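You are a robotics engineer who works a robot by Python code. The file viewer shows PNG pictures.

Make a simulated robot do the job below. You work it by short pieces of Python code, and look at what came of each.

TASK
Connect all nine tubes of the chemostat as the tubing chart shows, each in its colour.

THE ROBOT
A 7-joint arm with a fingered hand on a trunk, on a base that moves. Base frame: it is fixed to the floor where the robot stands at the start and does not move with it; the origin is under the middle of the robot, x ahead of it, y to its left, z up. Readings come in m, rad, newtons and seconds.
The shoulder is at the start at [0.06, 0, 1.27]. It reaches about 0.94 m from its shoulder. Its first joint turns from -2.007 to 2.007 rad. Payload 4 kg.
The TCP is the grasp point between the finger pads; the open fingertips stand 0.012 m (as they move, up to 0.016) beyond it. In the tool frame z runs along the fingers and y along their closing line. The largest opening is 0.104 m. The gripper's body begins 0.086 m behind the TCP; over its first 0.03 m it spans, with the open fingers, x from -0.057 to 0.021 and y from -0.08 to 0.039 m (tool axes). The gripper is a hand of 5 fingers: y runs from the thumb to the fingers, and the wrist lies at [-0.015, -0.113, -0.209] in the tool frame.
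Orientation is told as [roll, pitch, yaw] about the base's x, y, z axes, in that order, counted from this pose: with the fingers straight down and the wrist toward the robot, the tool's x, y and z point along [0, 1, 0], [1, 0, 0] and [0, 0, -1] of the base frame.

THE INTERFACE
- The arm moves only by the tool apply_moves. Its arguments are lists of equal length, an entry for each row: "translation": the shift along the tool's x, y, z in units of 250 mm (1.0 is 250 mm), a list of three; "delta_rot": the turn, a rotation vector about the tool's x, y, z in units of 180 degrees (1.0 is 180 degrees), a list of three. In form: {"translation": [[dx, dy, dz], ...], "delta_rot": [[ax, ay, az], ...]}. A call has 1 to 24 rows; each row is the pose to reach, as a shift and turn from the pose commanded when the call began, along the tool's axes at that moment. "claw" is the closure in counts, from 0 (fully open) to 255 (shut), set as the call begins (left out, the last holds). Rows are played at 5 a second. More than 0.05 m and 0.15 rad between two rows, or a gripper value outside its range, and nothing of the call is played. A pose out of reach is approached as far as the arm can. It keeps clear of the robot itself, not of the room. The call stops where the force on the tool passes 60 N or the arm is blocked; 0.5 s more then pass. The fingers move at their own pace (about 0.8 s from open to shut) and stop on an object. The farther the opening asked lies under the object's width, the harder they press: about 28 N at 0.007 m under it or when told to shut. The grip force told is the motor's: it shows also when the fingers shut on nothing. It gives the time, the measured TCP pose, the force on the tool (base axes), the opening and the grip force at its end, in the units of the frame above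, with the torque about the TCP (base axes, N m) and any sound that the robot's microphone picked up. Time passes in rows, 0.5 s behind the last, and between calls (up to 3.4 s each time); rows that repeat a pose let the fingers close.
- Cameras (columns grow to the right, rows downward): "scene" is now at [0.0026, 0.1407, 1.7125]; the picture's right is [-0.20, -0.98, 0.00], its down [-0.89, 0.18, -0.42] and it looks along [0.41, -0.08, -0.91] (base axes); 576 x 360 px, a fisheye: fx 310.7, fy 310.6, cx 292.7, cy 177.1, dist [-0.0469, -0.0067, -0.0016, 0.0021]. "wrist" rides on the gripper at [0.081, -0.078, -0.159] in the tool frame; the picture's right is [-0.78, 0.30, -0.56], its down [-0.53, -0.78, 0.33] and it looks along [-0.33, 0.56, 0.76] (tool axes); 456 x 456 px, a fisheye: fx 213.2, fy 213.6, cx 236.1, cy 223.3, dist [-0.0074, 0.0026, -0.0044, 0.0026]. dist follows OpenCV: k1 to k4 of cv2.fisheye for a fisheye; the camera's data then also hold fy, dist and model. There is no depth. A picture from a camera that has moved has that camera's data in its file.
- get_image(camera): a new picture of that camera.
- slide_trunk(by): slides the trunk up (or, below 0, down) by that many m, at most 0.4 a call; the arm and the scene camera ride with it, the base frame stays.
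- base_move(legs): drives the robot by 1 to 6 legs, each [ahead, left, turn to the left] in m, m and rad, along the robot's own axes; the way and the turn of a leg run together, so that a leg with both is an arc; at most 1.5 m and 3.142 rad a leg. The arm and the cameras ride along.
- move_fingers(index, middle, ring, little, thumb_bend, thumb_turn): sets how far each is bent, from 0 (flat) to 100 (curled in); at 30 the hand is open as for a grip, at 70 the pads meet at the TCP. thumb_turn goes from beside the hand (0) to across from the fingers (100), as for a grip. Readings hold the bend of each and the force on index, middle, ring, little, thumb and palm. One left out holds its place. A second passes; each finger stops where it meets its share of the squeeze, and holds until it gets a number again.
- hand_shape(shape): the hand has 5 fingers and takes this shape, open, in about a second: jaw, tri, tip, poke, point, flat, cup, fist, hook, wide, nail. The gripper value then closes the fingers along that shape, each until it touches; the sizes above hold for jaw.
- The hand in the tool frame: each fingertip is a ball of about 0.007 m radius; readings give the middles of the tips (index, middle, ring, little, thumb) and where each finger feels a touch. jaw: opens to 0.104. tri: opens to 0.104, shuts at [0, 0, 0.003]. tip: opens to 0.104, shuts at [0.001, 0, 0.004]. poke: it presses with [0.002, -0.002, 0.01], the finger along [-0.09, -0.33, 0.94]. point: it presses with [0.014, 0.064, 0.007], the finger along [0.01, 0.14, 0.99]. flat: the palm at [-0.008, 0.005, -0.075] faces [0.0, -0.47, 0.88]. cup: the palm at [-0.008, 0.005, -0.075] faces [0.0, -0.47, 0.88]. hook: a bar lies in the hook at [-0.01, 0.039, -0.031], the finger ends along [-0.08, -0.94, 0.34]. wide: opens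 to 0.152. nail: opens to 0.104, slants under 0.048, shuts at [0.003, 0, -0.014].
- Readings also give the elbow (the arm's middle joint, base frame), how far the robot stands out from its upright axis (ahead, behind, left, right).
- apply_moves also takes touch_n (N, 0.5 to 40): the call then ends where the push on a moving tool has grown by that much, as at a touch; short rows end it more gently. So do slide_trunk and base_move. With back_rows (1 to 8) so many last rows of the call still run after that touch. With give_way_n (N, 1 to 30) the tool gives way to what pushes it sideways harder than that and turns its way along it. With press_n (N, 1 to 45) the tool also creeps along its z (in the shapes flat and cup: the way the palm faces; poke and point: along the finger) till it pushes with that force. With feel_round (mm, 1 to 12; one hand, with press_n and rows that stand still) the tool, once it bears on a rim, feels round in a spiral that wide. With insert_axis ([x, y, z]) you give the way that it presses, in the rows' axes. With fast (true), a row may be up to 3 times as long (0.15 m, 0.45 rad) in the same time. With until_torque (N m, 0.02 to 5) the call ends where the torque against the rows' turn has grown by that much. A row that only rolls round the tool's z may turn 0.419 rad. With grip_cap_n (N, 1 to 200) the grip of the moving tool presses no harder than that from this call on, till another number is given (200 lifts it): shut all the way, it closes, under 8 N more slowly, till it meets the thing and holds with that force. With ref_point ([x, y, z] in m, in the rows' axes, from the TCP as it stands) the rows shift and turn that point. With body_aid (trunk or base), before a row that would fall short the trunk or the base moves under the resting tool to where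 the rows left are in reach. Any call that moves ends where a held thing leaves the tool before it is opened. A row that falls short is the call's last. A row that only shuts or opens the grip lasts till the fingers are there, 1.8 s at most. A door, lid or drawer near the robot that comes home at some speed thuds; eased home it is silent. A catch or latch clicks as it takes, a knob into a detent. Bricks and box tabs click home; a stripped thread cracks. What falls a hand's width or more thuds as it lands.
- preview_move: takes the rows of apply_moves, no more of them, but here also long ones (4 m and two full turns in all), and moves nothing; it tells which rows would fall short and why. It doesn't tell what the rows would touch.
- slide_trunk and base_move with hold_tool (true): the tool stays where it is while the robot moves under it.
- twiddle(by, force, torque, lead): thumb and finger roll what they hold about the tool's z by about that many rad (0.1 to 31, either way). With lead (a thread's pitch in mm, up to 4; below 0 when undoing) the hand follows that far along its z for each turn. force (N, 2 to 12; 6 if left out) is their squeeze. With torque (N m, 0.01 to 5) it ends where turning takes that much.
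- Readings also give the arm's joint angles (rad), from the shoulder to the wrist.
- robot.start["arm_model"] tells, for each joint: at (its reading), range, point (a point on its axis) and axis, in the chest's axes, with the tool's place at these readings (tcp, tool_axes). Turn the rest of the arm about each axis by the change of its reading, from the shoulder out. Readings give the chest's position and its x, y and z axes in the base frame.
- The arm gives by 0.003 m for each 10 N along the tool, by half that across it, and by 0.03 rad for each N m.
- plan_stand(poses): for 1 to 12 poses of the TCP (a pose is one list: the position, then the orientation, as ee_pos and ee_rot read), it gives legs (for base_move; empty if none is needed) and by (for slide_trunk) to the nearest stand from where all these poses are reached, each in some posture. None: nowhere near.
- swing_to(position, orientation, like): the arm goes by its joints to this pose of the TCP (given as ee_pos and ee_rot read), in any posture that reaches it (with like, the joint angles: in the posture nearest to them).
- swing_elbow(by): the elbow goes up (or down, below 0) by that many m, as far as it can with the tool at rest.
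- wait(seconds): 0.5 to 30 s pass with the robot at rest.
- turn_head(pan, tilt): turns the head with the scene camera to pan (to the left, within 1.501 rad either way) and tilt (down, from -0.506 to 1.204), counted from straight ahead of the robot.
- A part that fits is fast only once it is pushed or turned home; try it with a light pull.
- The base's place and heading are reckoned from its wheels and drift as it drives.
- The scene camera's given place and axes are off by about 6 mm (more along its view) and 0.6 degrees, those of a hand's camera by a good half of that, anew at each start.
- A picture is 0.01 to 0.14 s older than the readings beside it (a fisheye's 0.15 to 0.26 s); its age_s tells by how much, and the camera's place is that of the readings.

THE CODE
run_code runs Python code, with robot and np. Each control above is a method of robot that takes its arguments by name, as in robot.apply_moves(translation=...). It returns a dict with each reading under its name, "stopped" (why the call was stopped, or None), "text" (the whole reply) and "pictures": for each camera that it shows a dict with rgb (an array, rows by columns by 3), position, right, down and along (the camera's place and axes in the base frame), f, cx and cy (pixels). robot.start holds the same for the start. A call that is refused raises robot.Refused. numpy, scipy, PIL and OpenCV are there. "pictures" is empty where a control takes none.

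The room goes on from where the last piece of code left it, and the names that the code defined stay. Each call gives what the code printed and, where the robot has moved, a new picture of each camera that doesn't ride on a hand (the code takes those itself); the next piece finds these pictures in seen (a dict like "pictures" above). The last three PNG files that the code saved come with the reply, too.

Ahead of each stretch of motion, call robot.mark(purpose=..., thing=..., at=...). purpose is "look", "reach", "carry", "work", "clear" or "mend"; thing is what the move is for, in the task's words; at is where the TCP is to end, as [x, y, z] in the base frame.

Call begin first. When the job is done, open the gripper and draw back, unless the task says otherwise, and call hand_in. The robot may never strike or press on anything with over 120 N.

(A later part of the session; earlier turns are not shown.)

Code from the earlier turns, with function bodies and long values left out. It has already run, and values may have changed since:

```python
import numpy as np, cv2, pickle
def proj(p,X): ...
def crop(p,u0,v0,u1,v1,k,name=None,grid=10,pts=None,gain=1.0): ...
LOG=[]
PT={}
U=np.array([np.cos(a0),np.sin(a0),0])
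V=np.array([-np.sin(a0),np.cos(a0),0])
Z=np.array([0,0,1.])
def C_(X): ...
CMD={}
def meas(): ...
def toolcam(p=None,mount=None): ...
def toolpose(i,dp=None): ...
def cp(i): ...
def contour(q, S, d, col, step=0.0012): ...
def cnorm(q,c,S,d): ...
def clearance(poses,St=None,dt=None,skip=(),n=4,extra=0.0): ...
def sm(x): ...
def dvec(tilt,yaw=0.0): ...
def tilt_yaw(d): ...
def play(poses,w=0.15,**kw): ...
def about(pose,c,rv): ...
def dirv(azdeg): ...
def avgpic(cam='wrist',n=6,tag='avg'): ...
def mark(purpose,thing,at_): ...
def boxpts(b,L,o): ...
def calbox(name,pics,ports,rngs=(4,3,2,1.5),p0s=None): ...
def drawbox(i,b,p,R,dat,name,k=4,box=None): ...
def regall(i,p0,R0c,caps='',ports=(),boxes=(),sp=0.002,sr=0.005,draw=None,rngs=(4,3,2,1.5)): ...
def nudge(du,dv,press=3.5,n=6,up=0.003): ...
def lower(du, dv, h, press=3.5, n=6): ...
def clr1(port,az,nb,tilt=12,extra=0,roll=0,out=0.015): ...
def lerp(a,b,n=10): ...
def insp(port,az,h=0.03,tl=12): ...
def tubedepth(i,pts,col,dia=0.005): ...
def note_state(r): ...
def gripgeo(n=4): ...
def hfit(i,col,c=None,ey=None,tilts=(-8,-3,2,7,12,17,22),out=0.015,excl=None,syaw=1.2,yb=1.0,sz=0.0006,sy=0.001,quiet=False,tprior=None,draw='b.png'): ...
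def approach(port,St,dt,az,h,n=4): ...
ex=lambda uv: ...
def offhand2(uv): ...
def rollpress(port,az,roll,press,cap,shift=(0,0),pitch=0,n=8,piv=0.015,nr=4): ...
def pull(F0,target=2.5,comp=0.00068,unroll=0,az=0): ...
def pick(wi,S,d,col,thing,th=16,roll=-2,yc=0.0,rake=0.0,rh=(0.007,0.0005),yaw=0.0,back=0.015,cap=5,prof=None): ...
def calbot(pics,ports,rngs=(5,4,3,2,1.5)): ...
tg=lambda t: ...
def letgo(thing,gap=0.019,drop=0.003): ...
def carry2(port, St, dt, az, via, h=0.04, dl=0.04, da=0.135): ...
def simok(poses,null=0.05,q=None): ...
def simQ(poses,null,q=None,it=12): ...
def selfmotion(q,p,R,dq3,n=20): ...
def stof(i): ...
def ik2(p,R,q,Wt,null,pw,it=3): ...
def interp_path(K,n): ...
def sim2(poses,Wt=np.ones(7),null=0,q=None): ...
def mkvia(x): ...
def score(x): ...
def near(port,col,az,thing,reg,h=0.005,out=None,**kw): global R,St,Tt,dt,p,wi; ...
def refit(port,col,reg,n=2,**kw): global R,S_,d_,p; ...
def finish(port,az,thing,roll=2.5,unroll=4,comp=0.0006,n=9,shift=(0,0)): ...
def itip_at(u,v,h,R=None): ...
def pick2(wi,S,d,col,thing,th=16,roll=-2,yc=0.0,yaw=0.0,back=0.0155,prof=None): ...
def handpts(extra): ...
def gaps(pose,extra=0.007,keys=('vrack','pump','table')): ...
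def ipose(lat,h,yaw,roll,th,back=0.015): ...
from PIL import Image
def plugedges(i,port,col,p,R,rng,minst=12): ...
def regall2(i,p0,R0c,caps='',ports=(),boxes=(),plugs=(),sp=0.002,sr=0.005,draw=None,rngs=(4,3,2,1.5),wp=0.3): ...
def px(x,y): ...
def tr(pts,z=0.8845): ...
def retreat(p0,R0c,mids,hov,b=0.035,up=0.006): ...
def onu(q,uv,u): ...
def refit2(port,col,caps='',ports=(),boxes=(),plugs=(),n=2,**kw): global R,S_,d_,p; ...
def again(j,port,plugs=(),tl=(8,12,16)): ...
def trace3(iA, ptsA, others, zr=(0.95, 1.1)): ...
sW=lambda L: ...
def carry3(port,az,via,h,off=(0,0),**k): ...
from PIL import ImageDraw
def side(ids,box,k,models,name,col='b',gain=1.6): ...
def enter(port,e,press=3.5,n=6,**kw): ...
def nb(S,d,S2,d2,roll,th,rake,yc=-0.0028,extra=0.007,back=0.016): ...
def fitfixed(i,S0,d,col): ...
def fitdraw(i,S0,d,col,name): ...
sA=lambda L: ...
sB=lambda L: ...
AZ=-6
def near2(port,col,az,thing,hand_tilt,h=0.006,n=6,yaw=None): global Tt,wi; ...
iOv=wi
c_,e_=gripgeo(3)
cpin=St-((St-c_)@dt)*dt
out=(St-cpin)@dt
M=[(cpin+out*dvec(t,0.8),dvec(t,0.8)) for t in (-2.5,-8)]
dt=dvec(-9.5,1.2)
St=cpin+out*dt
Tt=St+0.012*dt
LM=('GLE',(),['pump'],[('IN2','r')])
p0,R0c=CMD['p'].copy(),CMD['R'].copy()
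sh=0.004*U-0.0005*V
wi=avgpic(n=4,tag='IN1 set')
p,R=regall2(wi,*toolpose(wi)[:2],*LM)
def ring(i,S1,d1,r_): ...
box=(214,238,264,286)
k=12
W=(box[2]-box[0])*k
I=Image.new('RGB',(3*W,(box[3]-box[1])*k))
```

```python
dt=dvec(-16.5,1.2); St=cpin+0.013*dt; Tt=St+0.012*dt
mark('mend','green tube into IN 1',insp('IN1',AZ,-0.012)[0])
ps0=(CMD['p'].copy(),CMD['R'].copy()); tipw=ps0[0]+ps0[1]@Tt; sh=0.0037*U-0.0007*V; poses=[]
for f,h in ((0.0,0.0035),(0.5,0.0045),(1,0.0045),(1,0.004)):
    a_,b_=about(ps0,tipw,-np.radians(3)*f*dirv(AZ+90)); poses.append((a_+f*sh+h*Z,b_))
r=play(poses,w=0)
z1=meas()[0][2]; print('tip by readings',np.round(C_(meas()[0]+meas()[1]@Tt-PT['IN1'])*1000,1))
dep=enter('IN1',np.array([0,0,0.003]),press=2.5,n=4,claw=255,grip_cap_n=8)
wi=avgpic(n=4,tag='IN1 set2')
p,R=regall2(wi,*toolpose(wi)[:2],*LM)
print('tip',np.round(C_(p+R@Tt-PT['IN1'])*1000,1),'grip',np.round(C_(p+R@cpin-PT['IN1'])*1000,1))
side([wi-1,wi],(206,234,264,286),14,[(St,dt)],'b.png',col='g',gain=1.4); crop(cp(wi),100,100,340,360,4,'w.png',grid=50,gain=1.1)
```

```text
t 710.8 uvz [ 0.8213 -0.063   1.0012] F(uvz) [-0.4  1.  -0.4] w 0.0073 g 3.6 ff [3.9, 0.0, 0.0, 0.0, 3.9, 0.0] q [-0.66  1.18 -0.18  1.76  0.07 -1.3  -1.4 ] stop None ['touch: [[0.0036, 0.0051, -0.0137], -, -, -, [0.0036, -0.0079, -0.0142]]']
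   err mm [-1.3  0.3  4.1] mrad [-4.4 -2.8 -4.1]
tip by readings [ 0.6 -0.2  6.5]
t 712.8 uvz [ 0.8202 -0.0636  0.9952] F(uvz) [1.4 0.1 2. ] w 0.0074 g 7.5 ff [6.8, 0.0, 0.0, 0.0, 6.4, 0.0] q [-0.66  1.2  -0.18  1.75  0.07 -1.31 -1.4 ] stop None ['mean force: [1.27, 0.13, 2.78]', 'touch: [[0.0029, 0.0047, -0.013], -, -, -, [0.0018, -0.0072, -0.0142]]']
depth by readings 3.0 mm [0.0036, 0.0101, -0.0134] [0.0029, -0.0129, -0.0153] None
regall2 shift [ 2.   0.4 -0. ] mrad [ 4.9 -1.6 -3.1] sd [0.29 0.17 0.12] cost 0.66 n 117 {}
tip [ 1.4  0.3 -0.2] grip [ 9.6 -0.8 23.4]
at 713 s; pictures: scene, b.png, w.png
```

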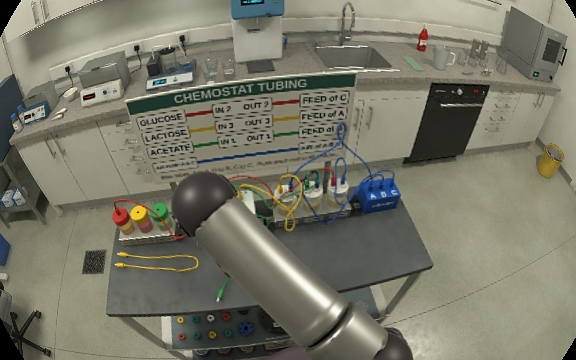

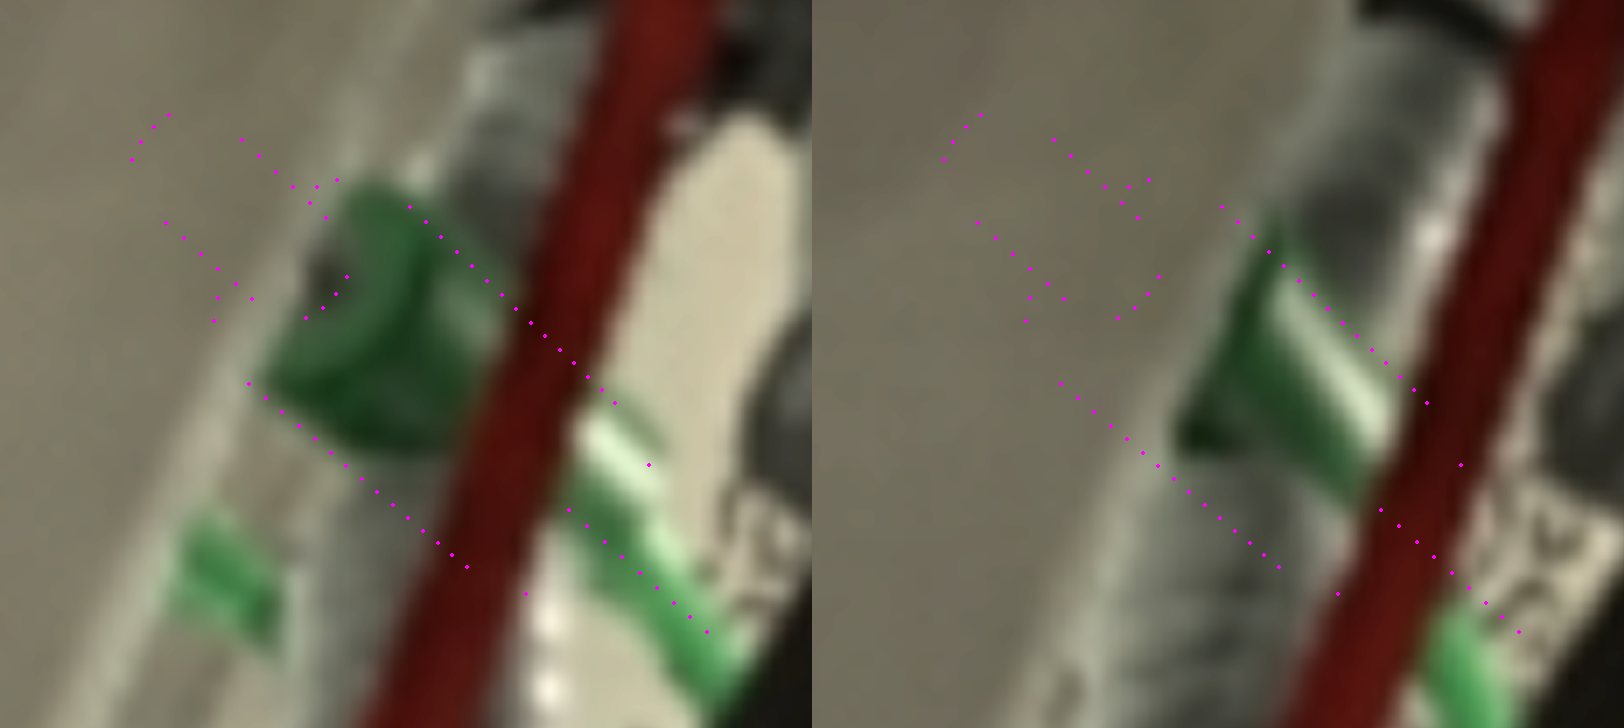

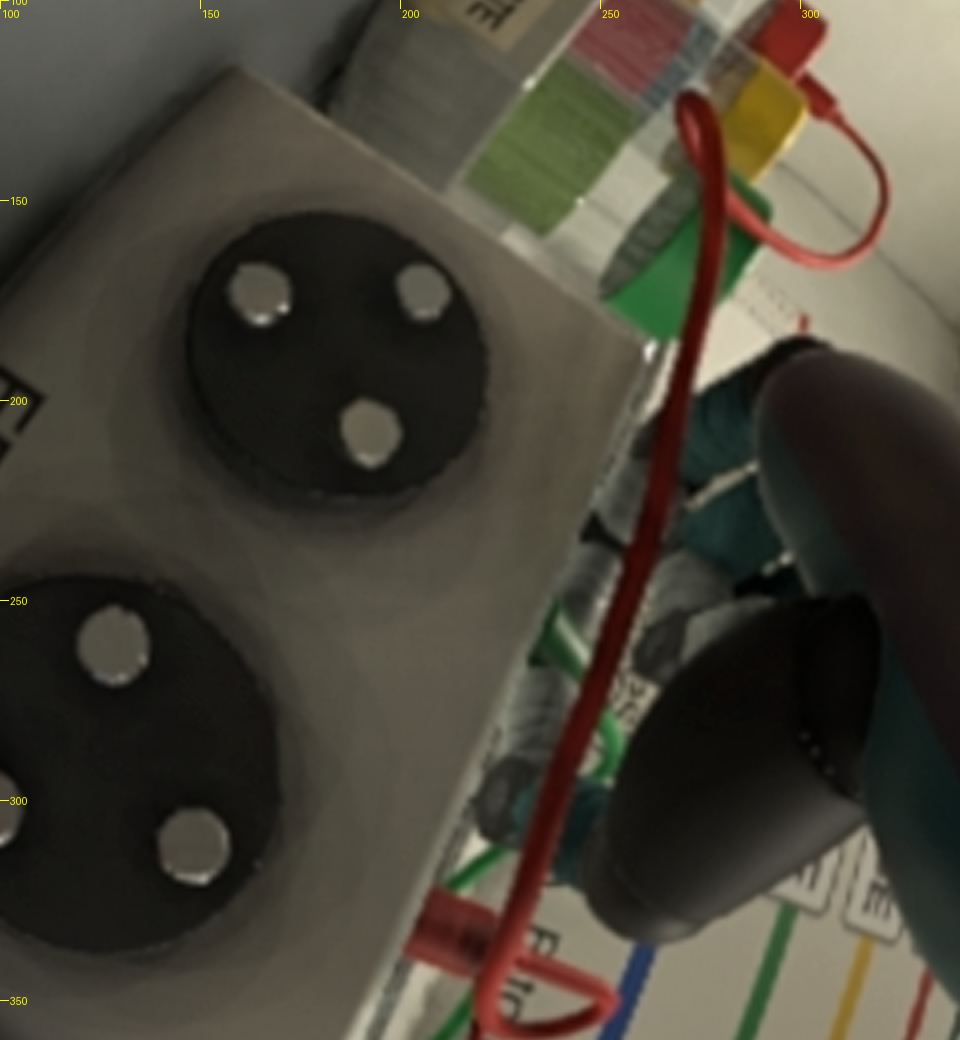

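```python
box=(226,238,266,298); k=11; W=(box[2]-box[0])*k; I=Image.new('RGB',(4*W,(box[3]-box[1])*k))
for j,(t,o) in enumerate(((-19,0.013),(-23,0.013),(-27,0.013),(-31,0.013))):
    d1=dvec(t,1.2); S1=cpin+o*d1; J=crop(LOG[wi],*box,k,grid=0,gain=1.5); D_=ImageDraw.Draw(J); tc=toolcam(LOG[wi])
    cc=contour(tc,S1,d1,'g',0.0015); uv,n=cnorm(tc,cc,S1,d1)
    for pts,c in ((uv,(255,0,255)),(proj(tc,np.array([S1-s*d1 for s in np.arange(0.026,0.046,0.002)])),(255,255,0))):
        for x,y in (pts-box[:2])*k: D_.ellipse([x-1.3,y-1.3,x+1.3,y+1.3],fill=c)
    I.paste(J,(W*j,0)); print(t,o,np.round(C_(p+R@(S1+0.012*d1)-PT['IN1'])*1000,1))
I.save('b.png')
for caps_,bx,pl in (('',['pump'],[('IN2','r')]),('GLE',[],[('IN2','r')]),('GLE',['pump'],[])):
    pa,Ra=regall2(wi,*toolpose(wi)[:2],caps_,(),bx,pl); print('   ',caps_,bx,pl,np.round(C_(pa+Ra@cpin-PT['IN1'])*1000,1))
print(np.round(C_(meas()[0]+meas()[1]@cpin-PT['IN1'])*1000,1)); regall(wi,p,R,'',(),['pump'],draw='a.png');
```

```text
-19 0.013 [0.4 0.4 0.2]
-23 0.013 [-1.2  0.6  0.9]
-27 0.013 [-2.7  0.8  1.7]
-31 0.013 [-4.2  0.9  2.6]
regall2 shift [ 0.9  0.6 -0.6] mrad [-1.8 -5.6  2.1] sd [0.39 0.18 0.35] cost 0.41 n 59 {}
     ['pump'] [('IN2', 'r')] [ 8.5 -0.7 22.7]
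regall2 shift [ 3.3  0.5 -1. ] mrad [ 8.8 -0.9  5.6] sd [0.41 0.22 0.34] cost 0.66 n 85 {}
    GLE [] [('IN2', 'r')] [11.  -0.8 22.4]
regall2 shift [ 0.1 -1.7 -0.9] mrad [ 5.4  1.7 -3. ] sd [0.53 1.03 0.36] cost 0.61 n 102 {}
    GLE ['pump'] [] [ 7.8 -2.9 22.5]
[ 7.8 -1.7 24.1]
regall shift [-0.5  0.7 -0.3] mrad [-5.1 -5.6  0.3] sd [0.9  1.72 0.67] cost 0.37 n 45 {}
at 713 s; pictures: b.png, a.png
```

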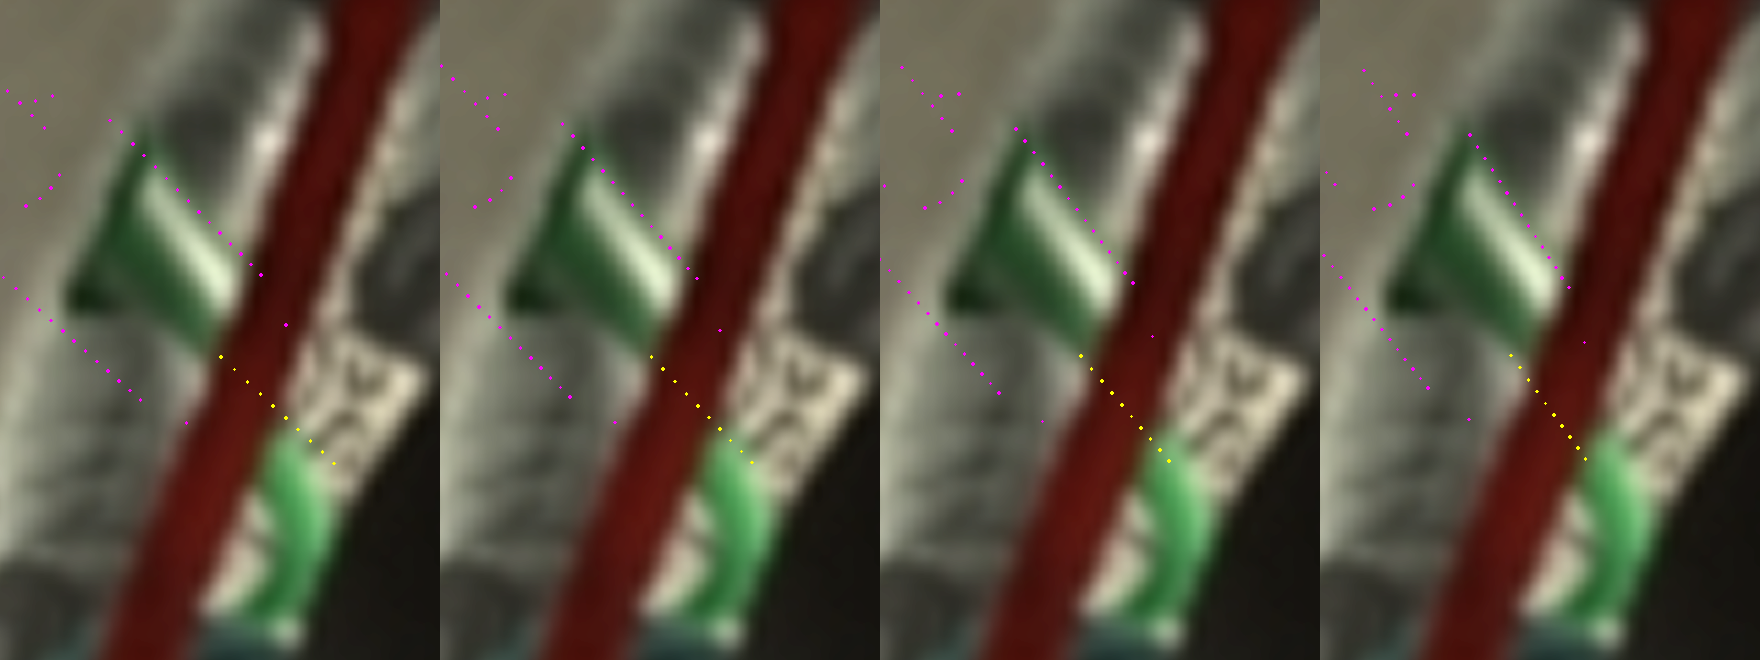

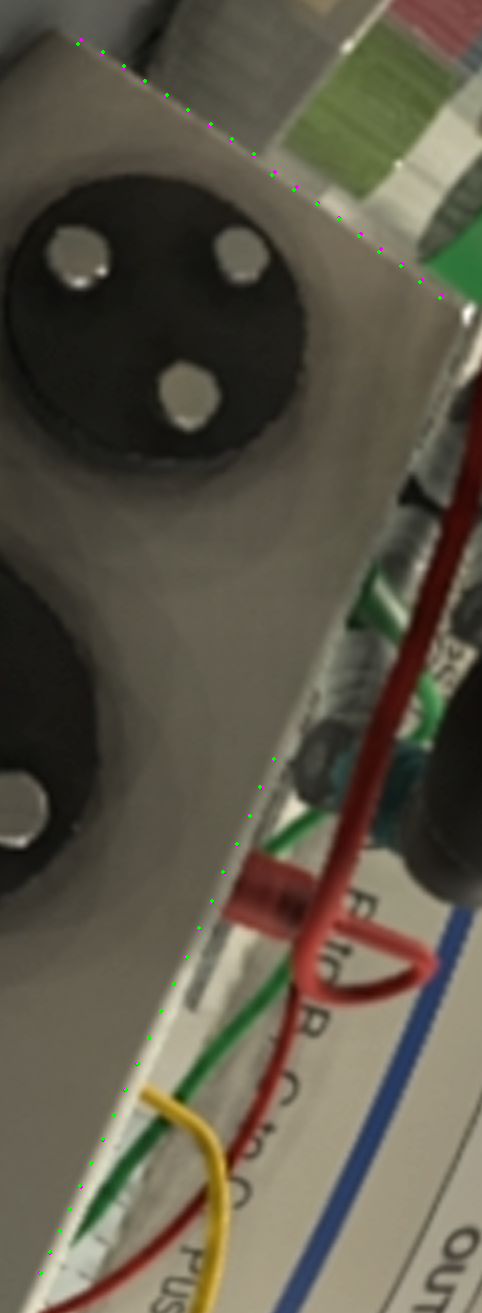

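```python
dt=dvec(-26,1.2); St=cpin+0.013*dt; Tt=St+0.012*dt
p0,R0c=CMD['p'].copy(),CMD['R'].copy(); m0=meas()[0].copy(); sh=0.0035*dirv(AZ)
poses=[(p0+f*sh-h*Z,R0c) for f,h in ((0,-0.0004),(0,-0.0004),(0.2,-0.0002),(0.5,0.0003),(0.8,0.0008),(1,0.0012),(1,0.0012),(1,0.0012))]
r=play(poses,press_n=1.5,insert_axis=((-Z)@CMD['R']).tolist(),claw=255,grip_cap_n=20)
print('moved',np.round(C_(meas()[0]-m0)*1000,1),r['fingertips'][0],r['fingertips'][4])
wi=avgpic(n=4,tag='IN1 slid')
p,R=regall2(wi,*toolpose(wi)[:2],*LM)
print('tip',np.round(C_(p+R@Tt-PT['IN1'])*1000,1),'grip',np.round(C_(p+R@cpin-PT['IN1'])*1000,1))
side([wi-1,wi],(216,238,274,298),13,[(St,dt)],'b.png',col='g',gain=1.4)
```

```text
t 714.6 uvz [ 0.8242 -0.0633  0.9951] F(uvz) [-0.3  0.3 -1. ] w 0.0072 g 8.7 ff [8.6, 0.0, 0.0, 0.0, 8.7, 0.0] q [-0.66  1.2  -0.18  1.74  0.06 -1.3  -1.4 ] stop None ['mean force: [0.35, -0.07, 0.2]', 'touch: [[0.0041, 0.0059, -0.0136], -, -, -, [0.0034, -0.0064, -0.0141]]']
moved [ 4.   0.3 -0.1] [0.0041, 0.01, -0.0135] [0.004, -0.0128, -0.0154]
regall2 shift [0.9 0.4 0. ] mrad [ 4.   1.1 -1.6] sd [0.29 0.17 0.11] cost 0.61 n 114 {}
tip [-0.1  0.2  1.6] grip [11.9 -1.3 23.4]
at 715 s; pictures: scene, b.png
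```

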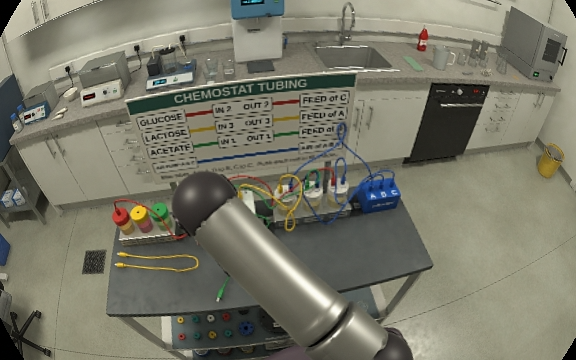

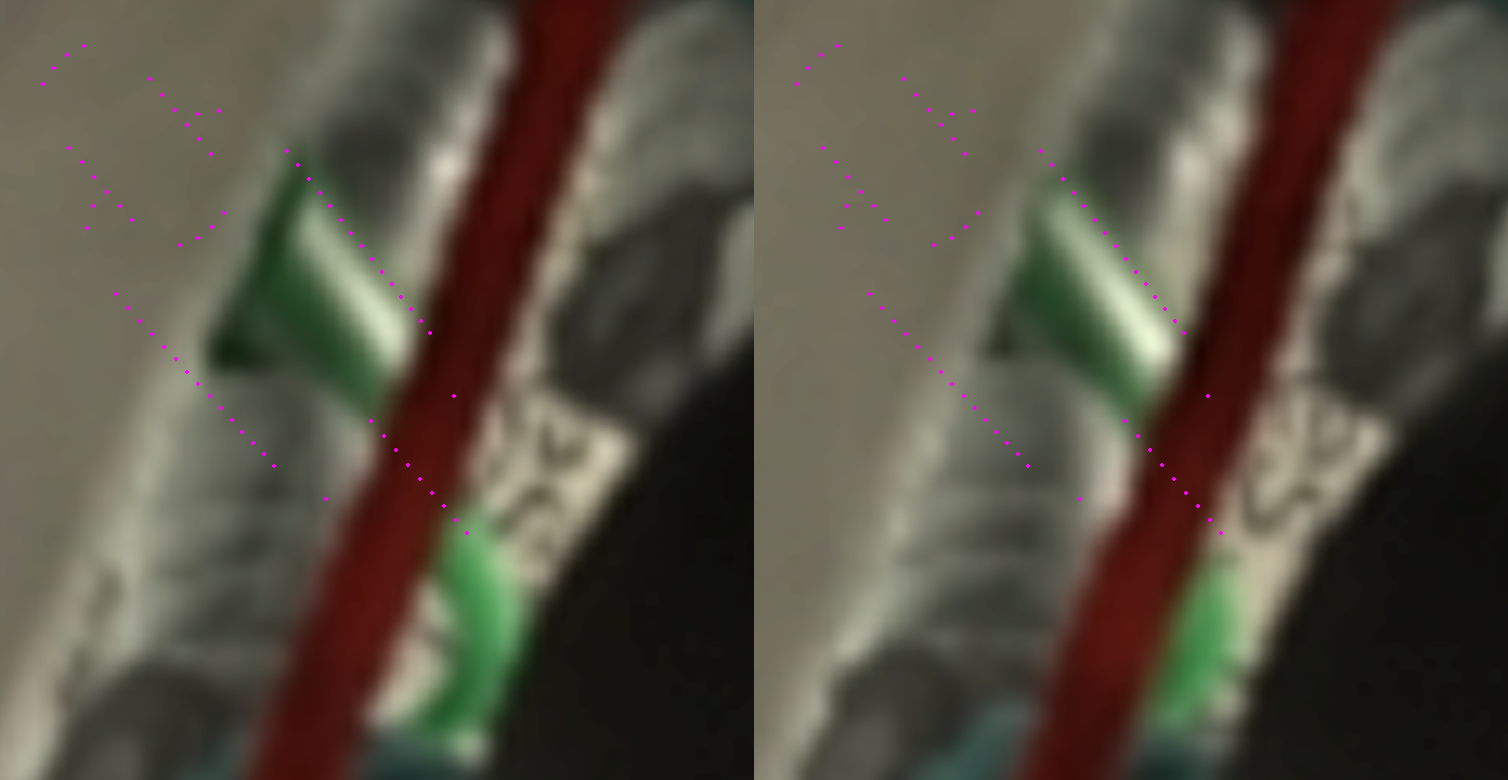

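```python
dt=dvec(-28,1.2); St=cpin+0.013*dt; Tt=St+0.012*dt
p0,R0c=CMD['p'].copy(),CMD['R'].copy(); m0=meas()[0].copy(); sh=0.0008*dirv(AZ)
poses=[(p0+f*sh-h*Z,R0c) for f,h in ((1,0.0015),(1,0.003),(1,0.0035),(1,0.0035),(1,0.0035),(1,0.0035))]
r=play(poses,press_n=2.5,insert_axis=((-Z)@CMD['R']).tolist(),claw=255,grip_cap_n=10)
print('moved',np.round(C_(meas()[0]-m0)*1000,1),r['fingertips'][0],r['fingertips'][4])
wi=avgpic(n=4,tag='IN1 set3')
p,R=regall2(wi,*toolpose(wi)[:2],*LM)
print('tip',np.round(C_(p+R@Tt-PT['IN1'])*1000,1),'grip',np.round(C_(p+R@cpin-PT['IN1'])*1000,1))
side([wi-1,wi],(216,238,274,298),13,[(St,dt)],'b.png',col='g',gain=1.4)
```

```text
t 716.0 uvz [ 0.8259 -0.0646  0.9927] F(uvz) [ 0.4 -0.7  2.7] w 0.0073 g 10.4 ff [9.2, 0.1, 0.0, 0.1, 9.7, 0.0] q [-0.65  1.21 -0.18  1.73  0.06 -1.3  -1.4 ] stop None ['mean force: [1.22, 0.25, 3.88]', 'touch: [[0.0021, 0.0058, -0.013], -, -, -, [0.003, -0.009, -0.014]]']
moved [ 1.7 -1.3 -2.4] [0.0041, 0.01, -0.0135] [0.0033, -0.0131, -0.0141]
regall2 shift [0.9 0.3 0.1] mrad [ 4.1  4.8 -0.5] sd [0.25 0.15 0.11] cost 0.59 n 114 {}
tip [ 1.2 -0.2  0.4] grip [14.1 -1.8 21.8]
at 716 s; pictures: scene, b.png
```

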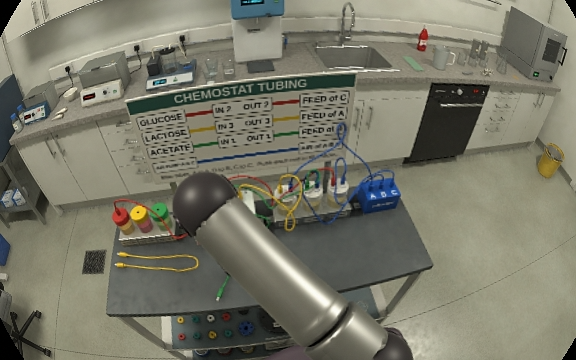

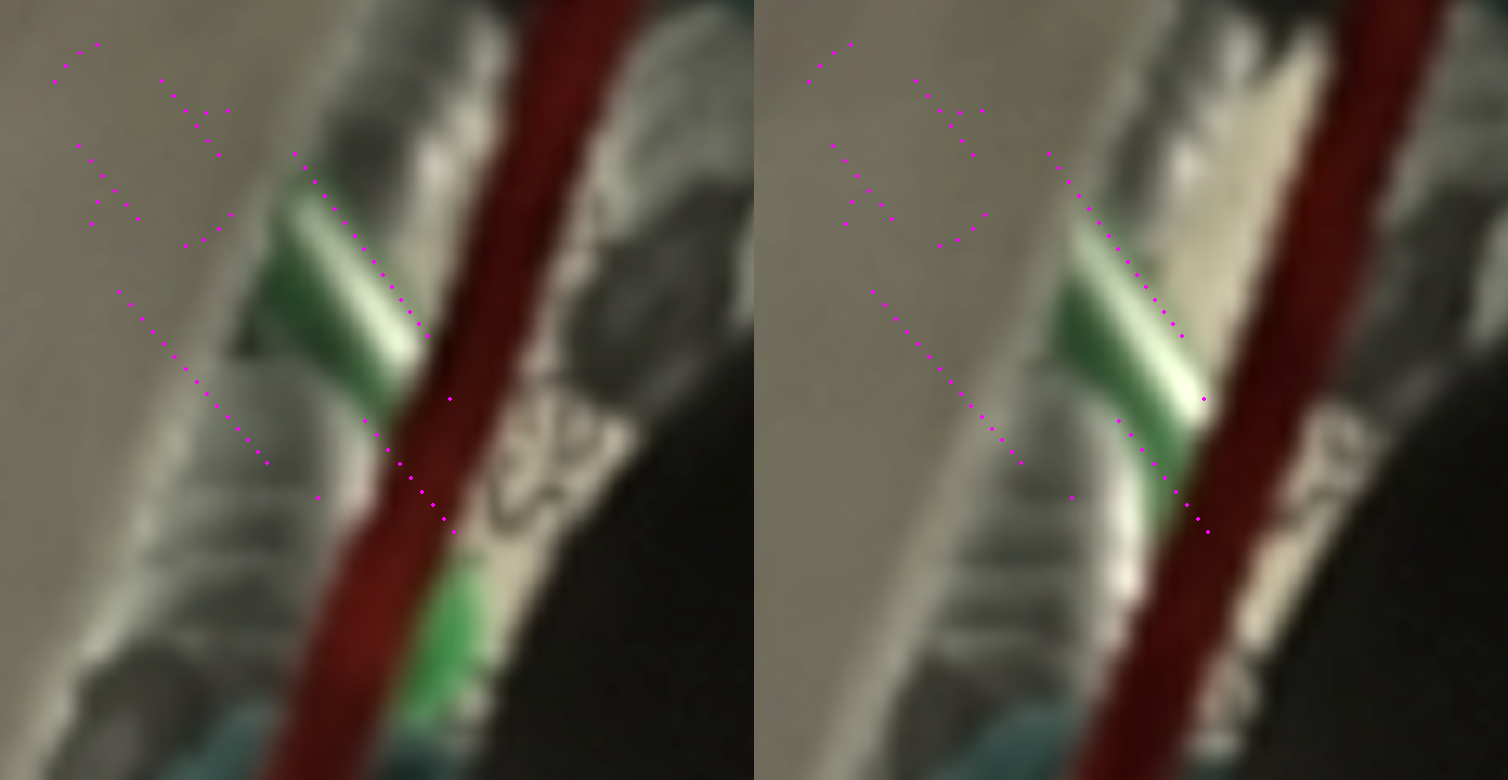

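```python
ps0=(CMD['p'].copy(),CMD['R'].copy()); c0=ps0[0]+ps0[1]@cpin; m0=meas()[0].copy(); poses=[]
sh=-0.0145*U+0.0016*V
for f,h,pt in ((0.04,0.0001,0),(0.15,0.0006,0),(0.32,0.0012,0),(0.5,0.0016,1),(0.68,0.0018,3),(0.84,0.0018,6),(0.95,0.0017,9),(1,0.0015,11.5),(1,0.0013,13),(1,0.0013,13)):
    a_,b_=about(ps0,c0,np.radians(pt)*dirv(AZ+90)); poses.append((a_+f*sh+h*Z,b_))
mark('work','green tube into IN 1',insp('IN1',AZ,-0.012)[0])
r=play(poses,claw=255,grip_cap_n=7,w=0)
wi=avgpic(n=4,tag='IN1 righted'); crop(cp(wi),100,100,340,360,4,'w.png',grid=50,gain=1.1)
p,R=regall2(wi,*toolpose(wi)[:2],*LM); c_,e_=gripgeo(1)
print('grip',np.round(C_(p+R@cpin-PT['IN1'])*1000,1),np.round(c_*1000,1),np.round(e_,3),'vertical in tool',np.round(tilt_yaw((-Z)@R),1))
dv=(-Z)@R; side([wi],(200,234,264,292),14,[(cpin+0.013*dv,dv)],'a.png',col='g')
```

```text
t 718.2 uvz [ 0.811  -0.0634  0.9908] F(uvz) [ 0.7 -0.5  1.5] w 0.0057 g 3.0 ff [2.3, 0.0, 0.0, 0.0, 1.9, 0.0] q [-0.63  1.07 -0.14  1.81 -0.01 -1.08 -1.28] stop None ['touch: [[0.0058, 0.0051, -0.0109], -, -, -, [0.0033, -0.0066, -0.0142]]']
   err mm [-1.5 -1.3 -0.3] mrad [-6.7 -0.3 -5.3]
regall2 shift [2.2 0.6 0.3] mrad [ 1.4 -0.6  1.2] sd [0.24 0.12 0.11] cost 0.43 n 143 {}
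grip [-0.2 -0.2 22.7] [  4.6  -0.7 -12.6] [ 0.005  1.    -0.005] vertical in tool [16.1  1.1]
at 718 s; pictures: scene, w.png, a.png
```

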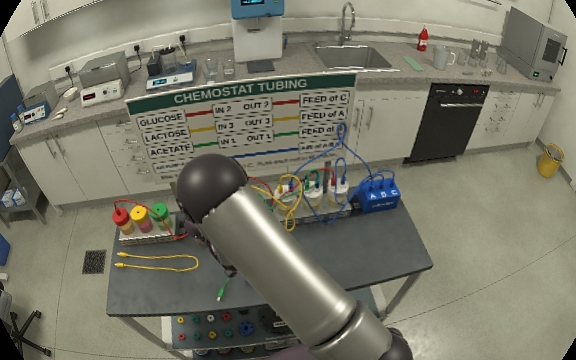

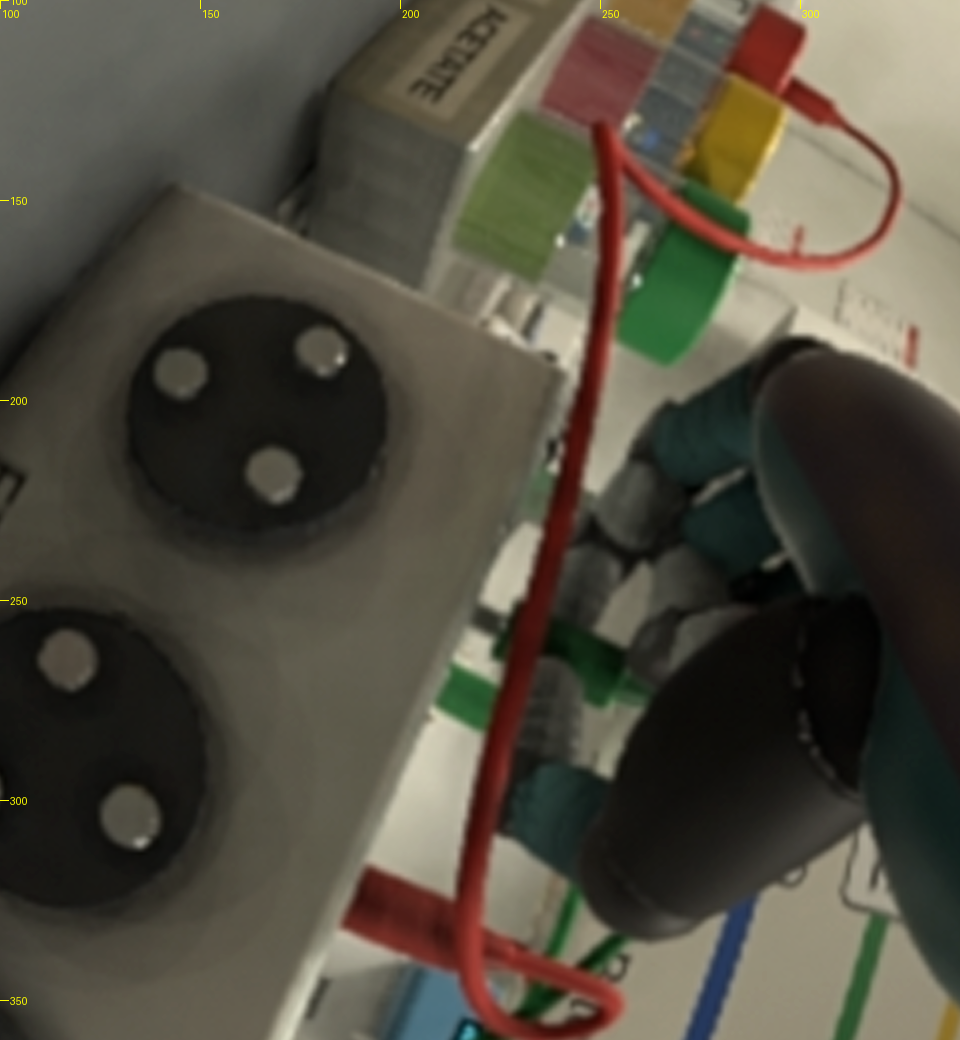

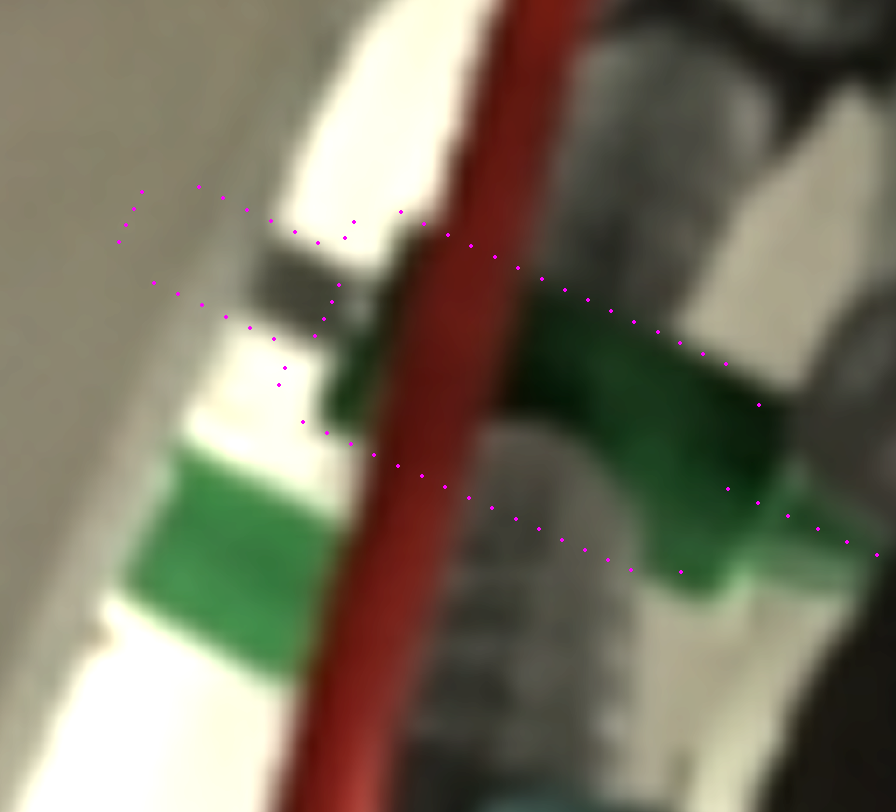

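```python
def redmask(i,dil=2):
    im=LOG[i]['rgb'].astype(int); m=((im[...,0]>im[...,1]+18)&(im[...,0]>im[...,2]+18)&(im[...,1]<0.62*im[...,0])).astype(np.uint8); m=cv2.dilate(m,np.ones((2*dil+1,2*dil+1),np.uint8))
    return lambda uv: m[np.clip(np.round(uv[:,1]).astype(int),0,455),np.clip(np.round(uv[:,0]).astype(int),0,455)]>0
def meas_in(port,col,tl,o):
    rm=redmask(wi); tc=toolcam(LOG[wi]); c_,e_=gripgeo(1)
    S1,d1=hfit(wi,col,np.array([0.003,-0.0005,c_[2]]),np.array([0.02,1,0.06])/1.002,tilts=(tl,),out=o,excl=lambda uv: rm(uv)|(uv[:,0]<219.5),tprior=(tl,2.5),syaw=3,draw='b.png')
    print('shoulder-port',np.round(C_(p+R@S1-PT[port])*1000,1),'tip-port',np.round(C_(p+R@(S1+0.012*d1)-PT[port])*1000,1),'dir',np.round(C_(R@d1),3)); return S1,d1
S_,d_=meas_in('IN1','g',14,0.0105)
r=rollpress('IN1',AZ,1.5,5,14,n=6)
wi=avgpic(n=4,tag='IN1 ease'); p,R=regall2(wi,*toolpose(wi)[:2],*LM); print('grip',np.round(C_(p+R@cpin-PT['IN1'])*1000,1))
S_,d_=meas_in('IN1','g',14,0.0105); side([wi-1,wi],(206,234,264,286),14,[],'a.png',col='g',gain=1.2)
```

```text
start 14: tilt 15.9 yaw -0.4 out 10.0 tip [24.2 -1.5 -5.8] prior [ 0.4 -0.   0.2  0.7] score 0.62
best tilt 15.9 yaw -0.4 tip [24.2 -1.5 -5.8] score 0.62
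shoulder-port [ 0.5 -0.2 12.3] tip-port [ 0.4 -0.5  0.3] dir [-0.006 -0.024 -1.   ]
t 719.6 uvz [ 0.8119 -0.0623  0.9882] F(uvz) [ 3.2 -1.2  3.4] w 0.0036 g 13.2 ff [11.8, 0.0, 0.1, 0.1, 11.6, 0.0] q [-0.62  1.09 -0.14  1.8  -0.02 -1.1  -1.27] stop None ['mean force: [1.17, 0.09, 3.77]', 'touch: [[0.0053, 0.0054, -0.0112], -, -, -, [0.005, -0.0068, -0.0116]]']
sank 2.6 [0.004, 0.0084, -0.0124] [0.0026, -0.0099, -0.0152] M about grip uvz [-0.028 -0.042 -0.008] heard None
regall2 shift [ 1.3 -0.2  0.6] mrad [ 2.   3.3 -0.4] sd [0.25 0.12 0.11] cost 0.43 n 140 {}
grip [ 0.2 -0.3 20.6]
  start 14: tilt 17.9 yaw -0.4 out 8.2 tip [22.3 -0.5 -4.6] prior [ 1.3 -0.4  0.3  1.6] score 0.94
best tilt 17.9 yaw -0.4 tip [22.3 -0.5 -4.6] score 0.94
shoulder-port [ 2.2  0.7 11.7] tip-port [ 2.6  0.7 -0.3] dir [ 0.03  -0.002 -1.   ]
at 720 s; pictures: scene, b.png, a.png
```

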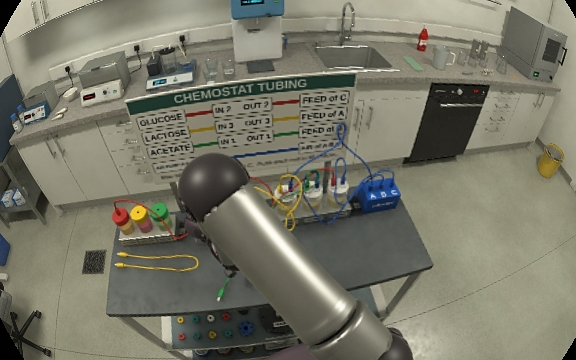

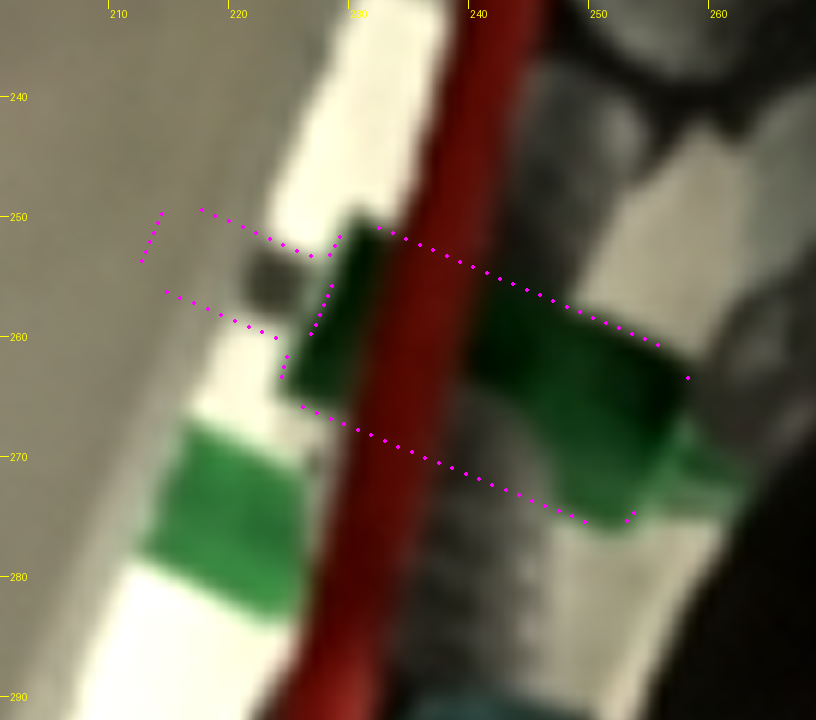

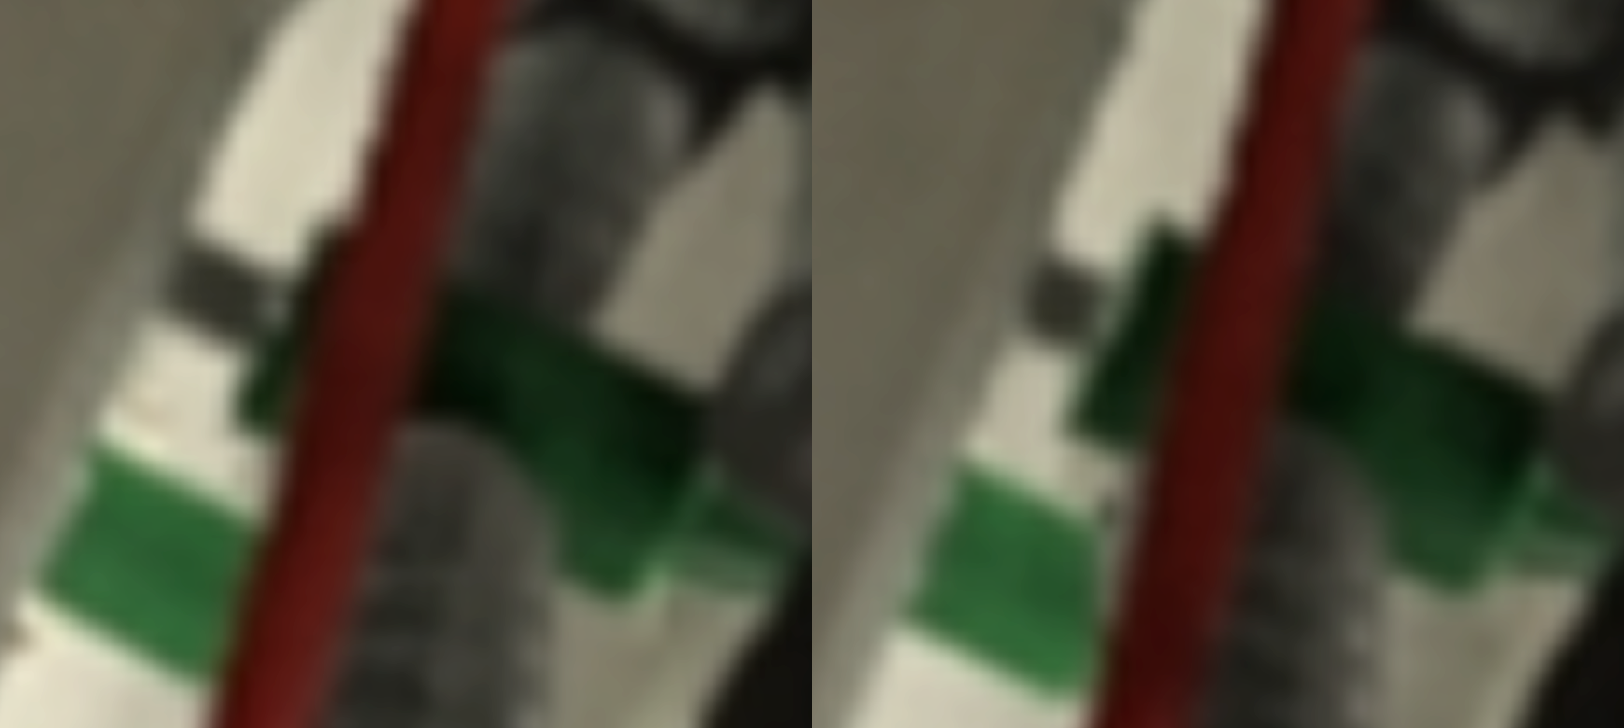

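```python
iE=wi; pE,RE=p.copy(),R.copy(); SE,dE=S_.copy(),d_.copy()
cax=np.array([0.0029,-0.0006,-0.0112]); ps0=(CMD['p'].copy(),CMD['R'].copy()); c0=ps0[0]+ps0[1]@cax; m0=meas()[0]+meas()[1]@cax
poses=[about(ps0,c0,-np.radians(21)*float(sm(min(1,(j+1)/6)))*Z) for j in range(7)]
clearance(poses,n=4); Q,e=sim2(poses); print(np.round(Q[-1],2))
r=play(poses,press_n=4,insert_axis=((-Z)@CMD['R']).tolist(),claw=255,grip_cap_n=13)
print('axis moved',np.round(C_(meas()[0]+meas()[1]@cax-m0)*1000,1),r['fingertips'][0],r['fingertips'][4])
wi=avgpic(n=4,tag='IN1 twisted'); p,R=regall2(wi,*toolpose(wi)[:2],'GLE',(),['pump'],[('IN2','r'),('OUT1','g')],draw='w.png'); print('grip',np.round(C_(p+R@cax-PT['IN1'])*1000,1))
S_,d_=meas_in('IN1','g',17,0.0085); side([iE,wi],(206,234,264,286),14,[],'a.png',col='g',gain=1.2)
```

```text
clearance: ['plug IN2/tprox row0 12mm', 'pump/itip row0 13mm', 'plug OUT1/itip row5 43mm', 'table/cam row0 45mm']
[-0.74  1.11 -0.08  1.71  0.58 -1.04 -1.5 ]
t 721.4 uvz [ 0.81   -0.0681  0.9867] F(uvz) [ 2.  -1.5  3.6] w 0.003 g 12.5 ff [11.3, 0.0, 0.0, 0.0, 11.3, 0.0] q [-0.75  1.11 -0.09  1.71  0.6  -1.04 -1.51] stop None ['touch: [[0.0047, 0.0055, -0.0117], -, -, -, [0.0051, -0.0073, -0.0117]]']
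axis moved [-0.9 -1.7 -1.5] [0.004, 0.0084, -0.0124] [0.0035, -0.0111, -0.015]
Traceback (most recent call last):
  File "code327", line 7, in <module>
    wi=avgpic(n=4,tag='IN1 twisted'); p,R=regall2(wi,*toolpose(wi)[:2],'GLE',(),['pump'],[('IN2','r'),('OUT1','g')],draw='w.png'); print('grip',np.round(C_(p+R@cax-PT['IN1'])*1000,1))
                                          ~~~~~~~^^^^^^^^^^^^^^^^^^^^^^^^^^^^^^^^^^^^^^^^^^^^^^^^^^^^^^^^^^^^^^^^^^^^^^^^^^^^^^^^
  File "code240", line 12, in regall2
    pd={k:plugedges(i,*k,p,R,rng_) for k in plugs}
          ~~~~~~~~~^^^^^^^^^^^^^^^
  File "code240", line 5, in plugedges
    tt,st=edges(LOG[i],uv,n,rng); m=st>minst
          ~~~~~^^^^^^^^^^^^^^^^^
cv2.error: OpenCV(4.12.0) /io/opencv/modules/imgproc/src/imgwarp.cpp:1703: error: (-215:Assertion failed) !_map1.empty() in function 'remap'
at 721 s; pictures: scene
```

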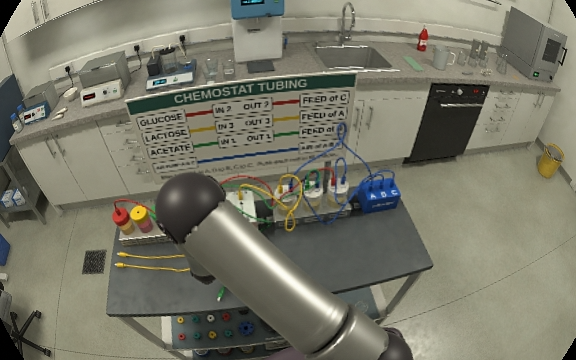

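```python
p,R=regall2(wi,*toolpose(wi)[:2],'GLE',(),['pump'],[('IN2','r')]); print('grip',np.round(C_(p+R@cax-PT['IN1'])*1000,1))
pa,Ra=regall2(wi,*toolpose(wi)[:2],'',(),['pump'],[('IN2','r')]); print('grip',np.round(C_(pa+Ra@cax-PT['IN1'])*1000,1))
side([iE,wi],(206,234,264,286),14,[],'a.png',col='g',gain=1.2); crop(cp(wi),100,100,340,360,4,'w.png',grid=50,gain=1.1)
S_,d_=meas_in('IN1','g',17,0.008)
```

```text
regall2 shift [2.2 0.9 1.2] mrad [2.5 2.  6.2] sd [0.14 0.05 0.11] cost 0.39 n 166 {}
grip [ 1.9  0.2 18.2]
regall2 shift [2.7 0.8 1.5] mrad [ 4.5 -1.1 -0.7] sd [0.43 0.06 0.23] cost 0.36 n 101 {}
grip [ 2.5  0.1 18.5]
  start 17: tilt 19.9 yaw 1.9 out 8.4 tip [22.2 -1.6 -4. ] prior [-0.6  0.1  1.1  1.2] score 1.21
best tilt 19.9 yaw 1.9 tip [22.2 -1.6 -4. ] score 1.21
shoulder-port [ 2.  -1.3  9.6] tip-port [ 3.  -1.3 -2.3] dir [ 0.079  0.006 -0.997]
at 721 s; pictures: a.png, w.png, b.png
```

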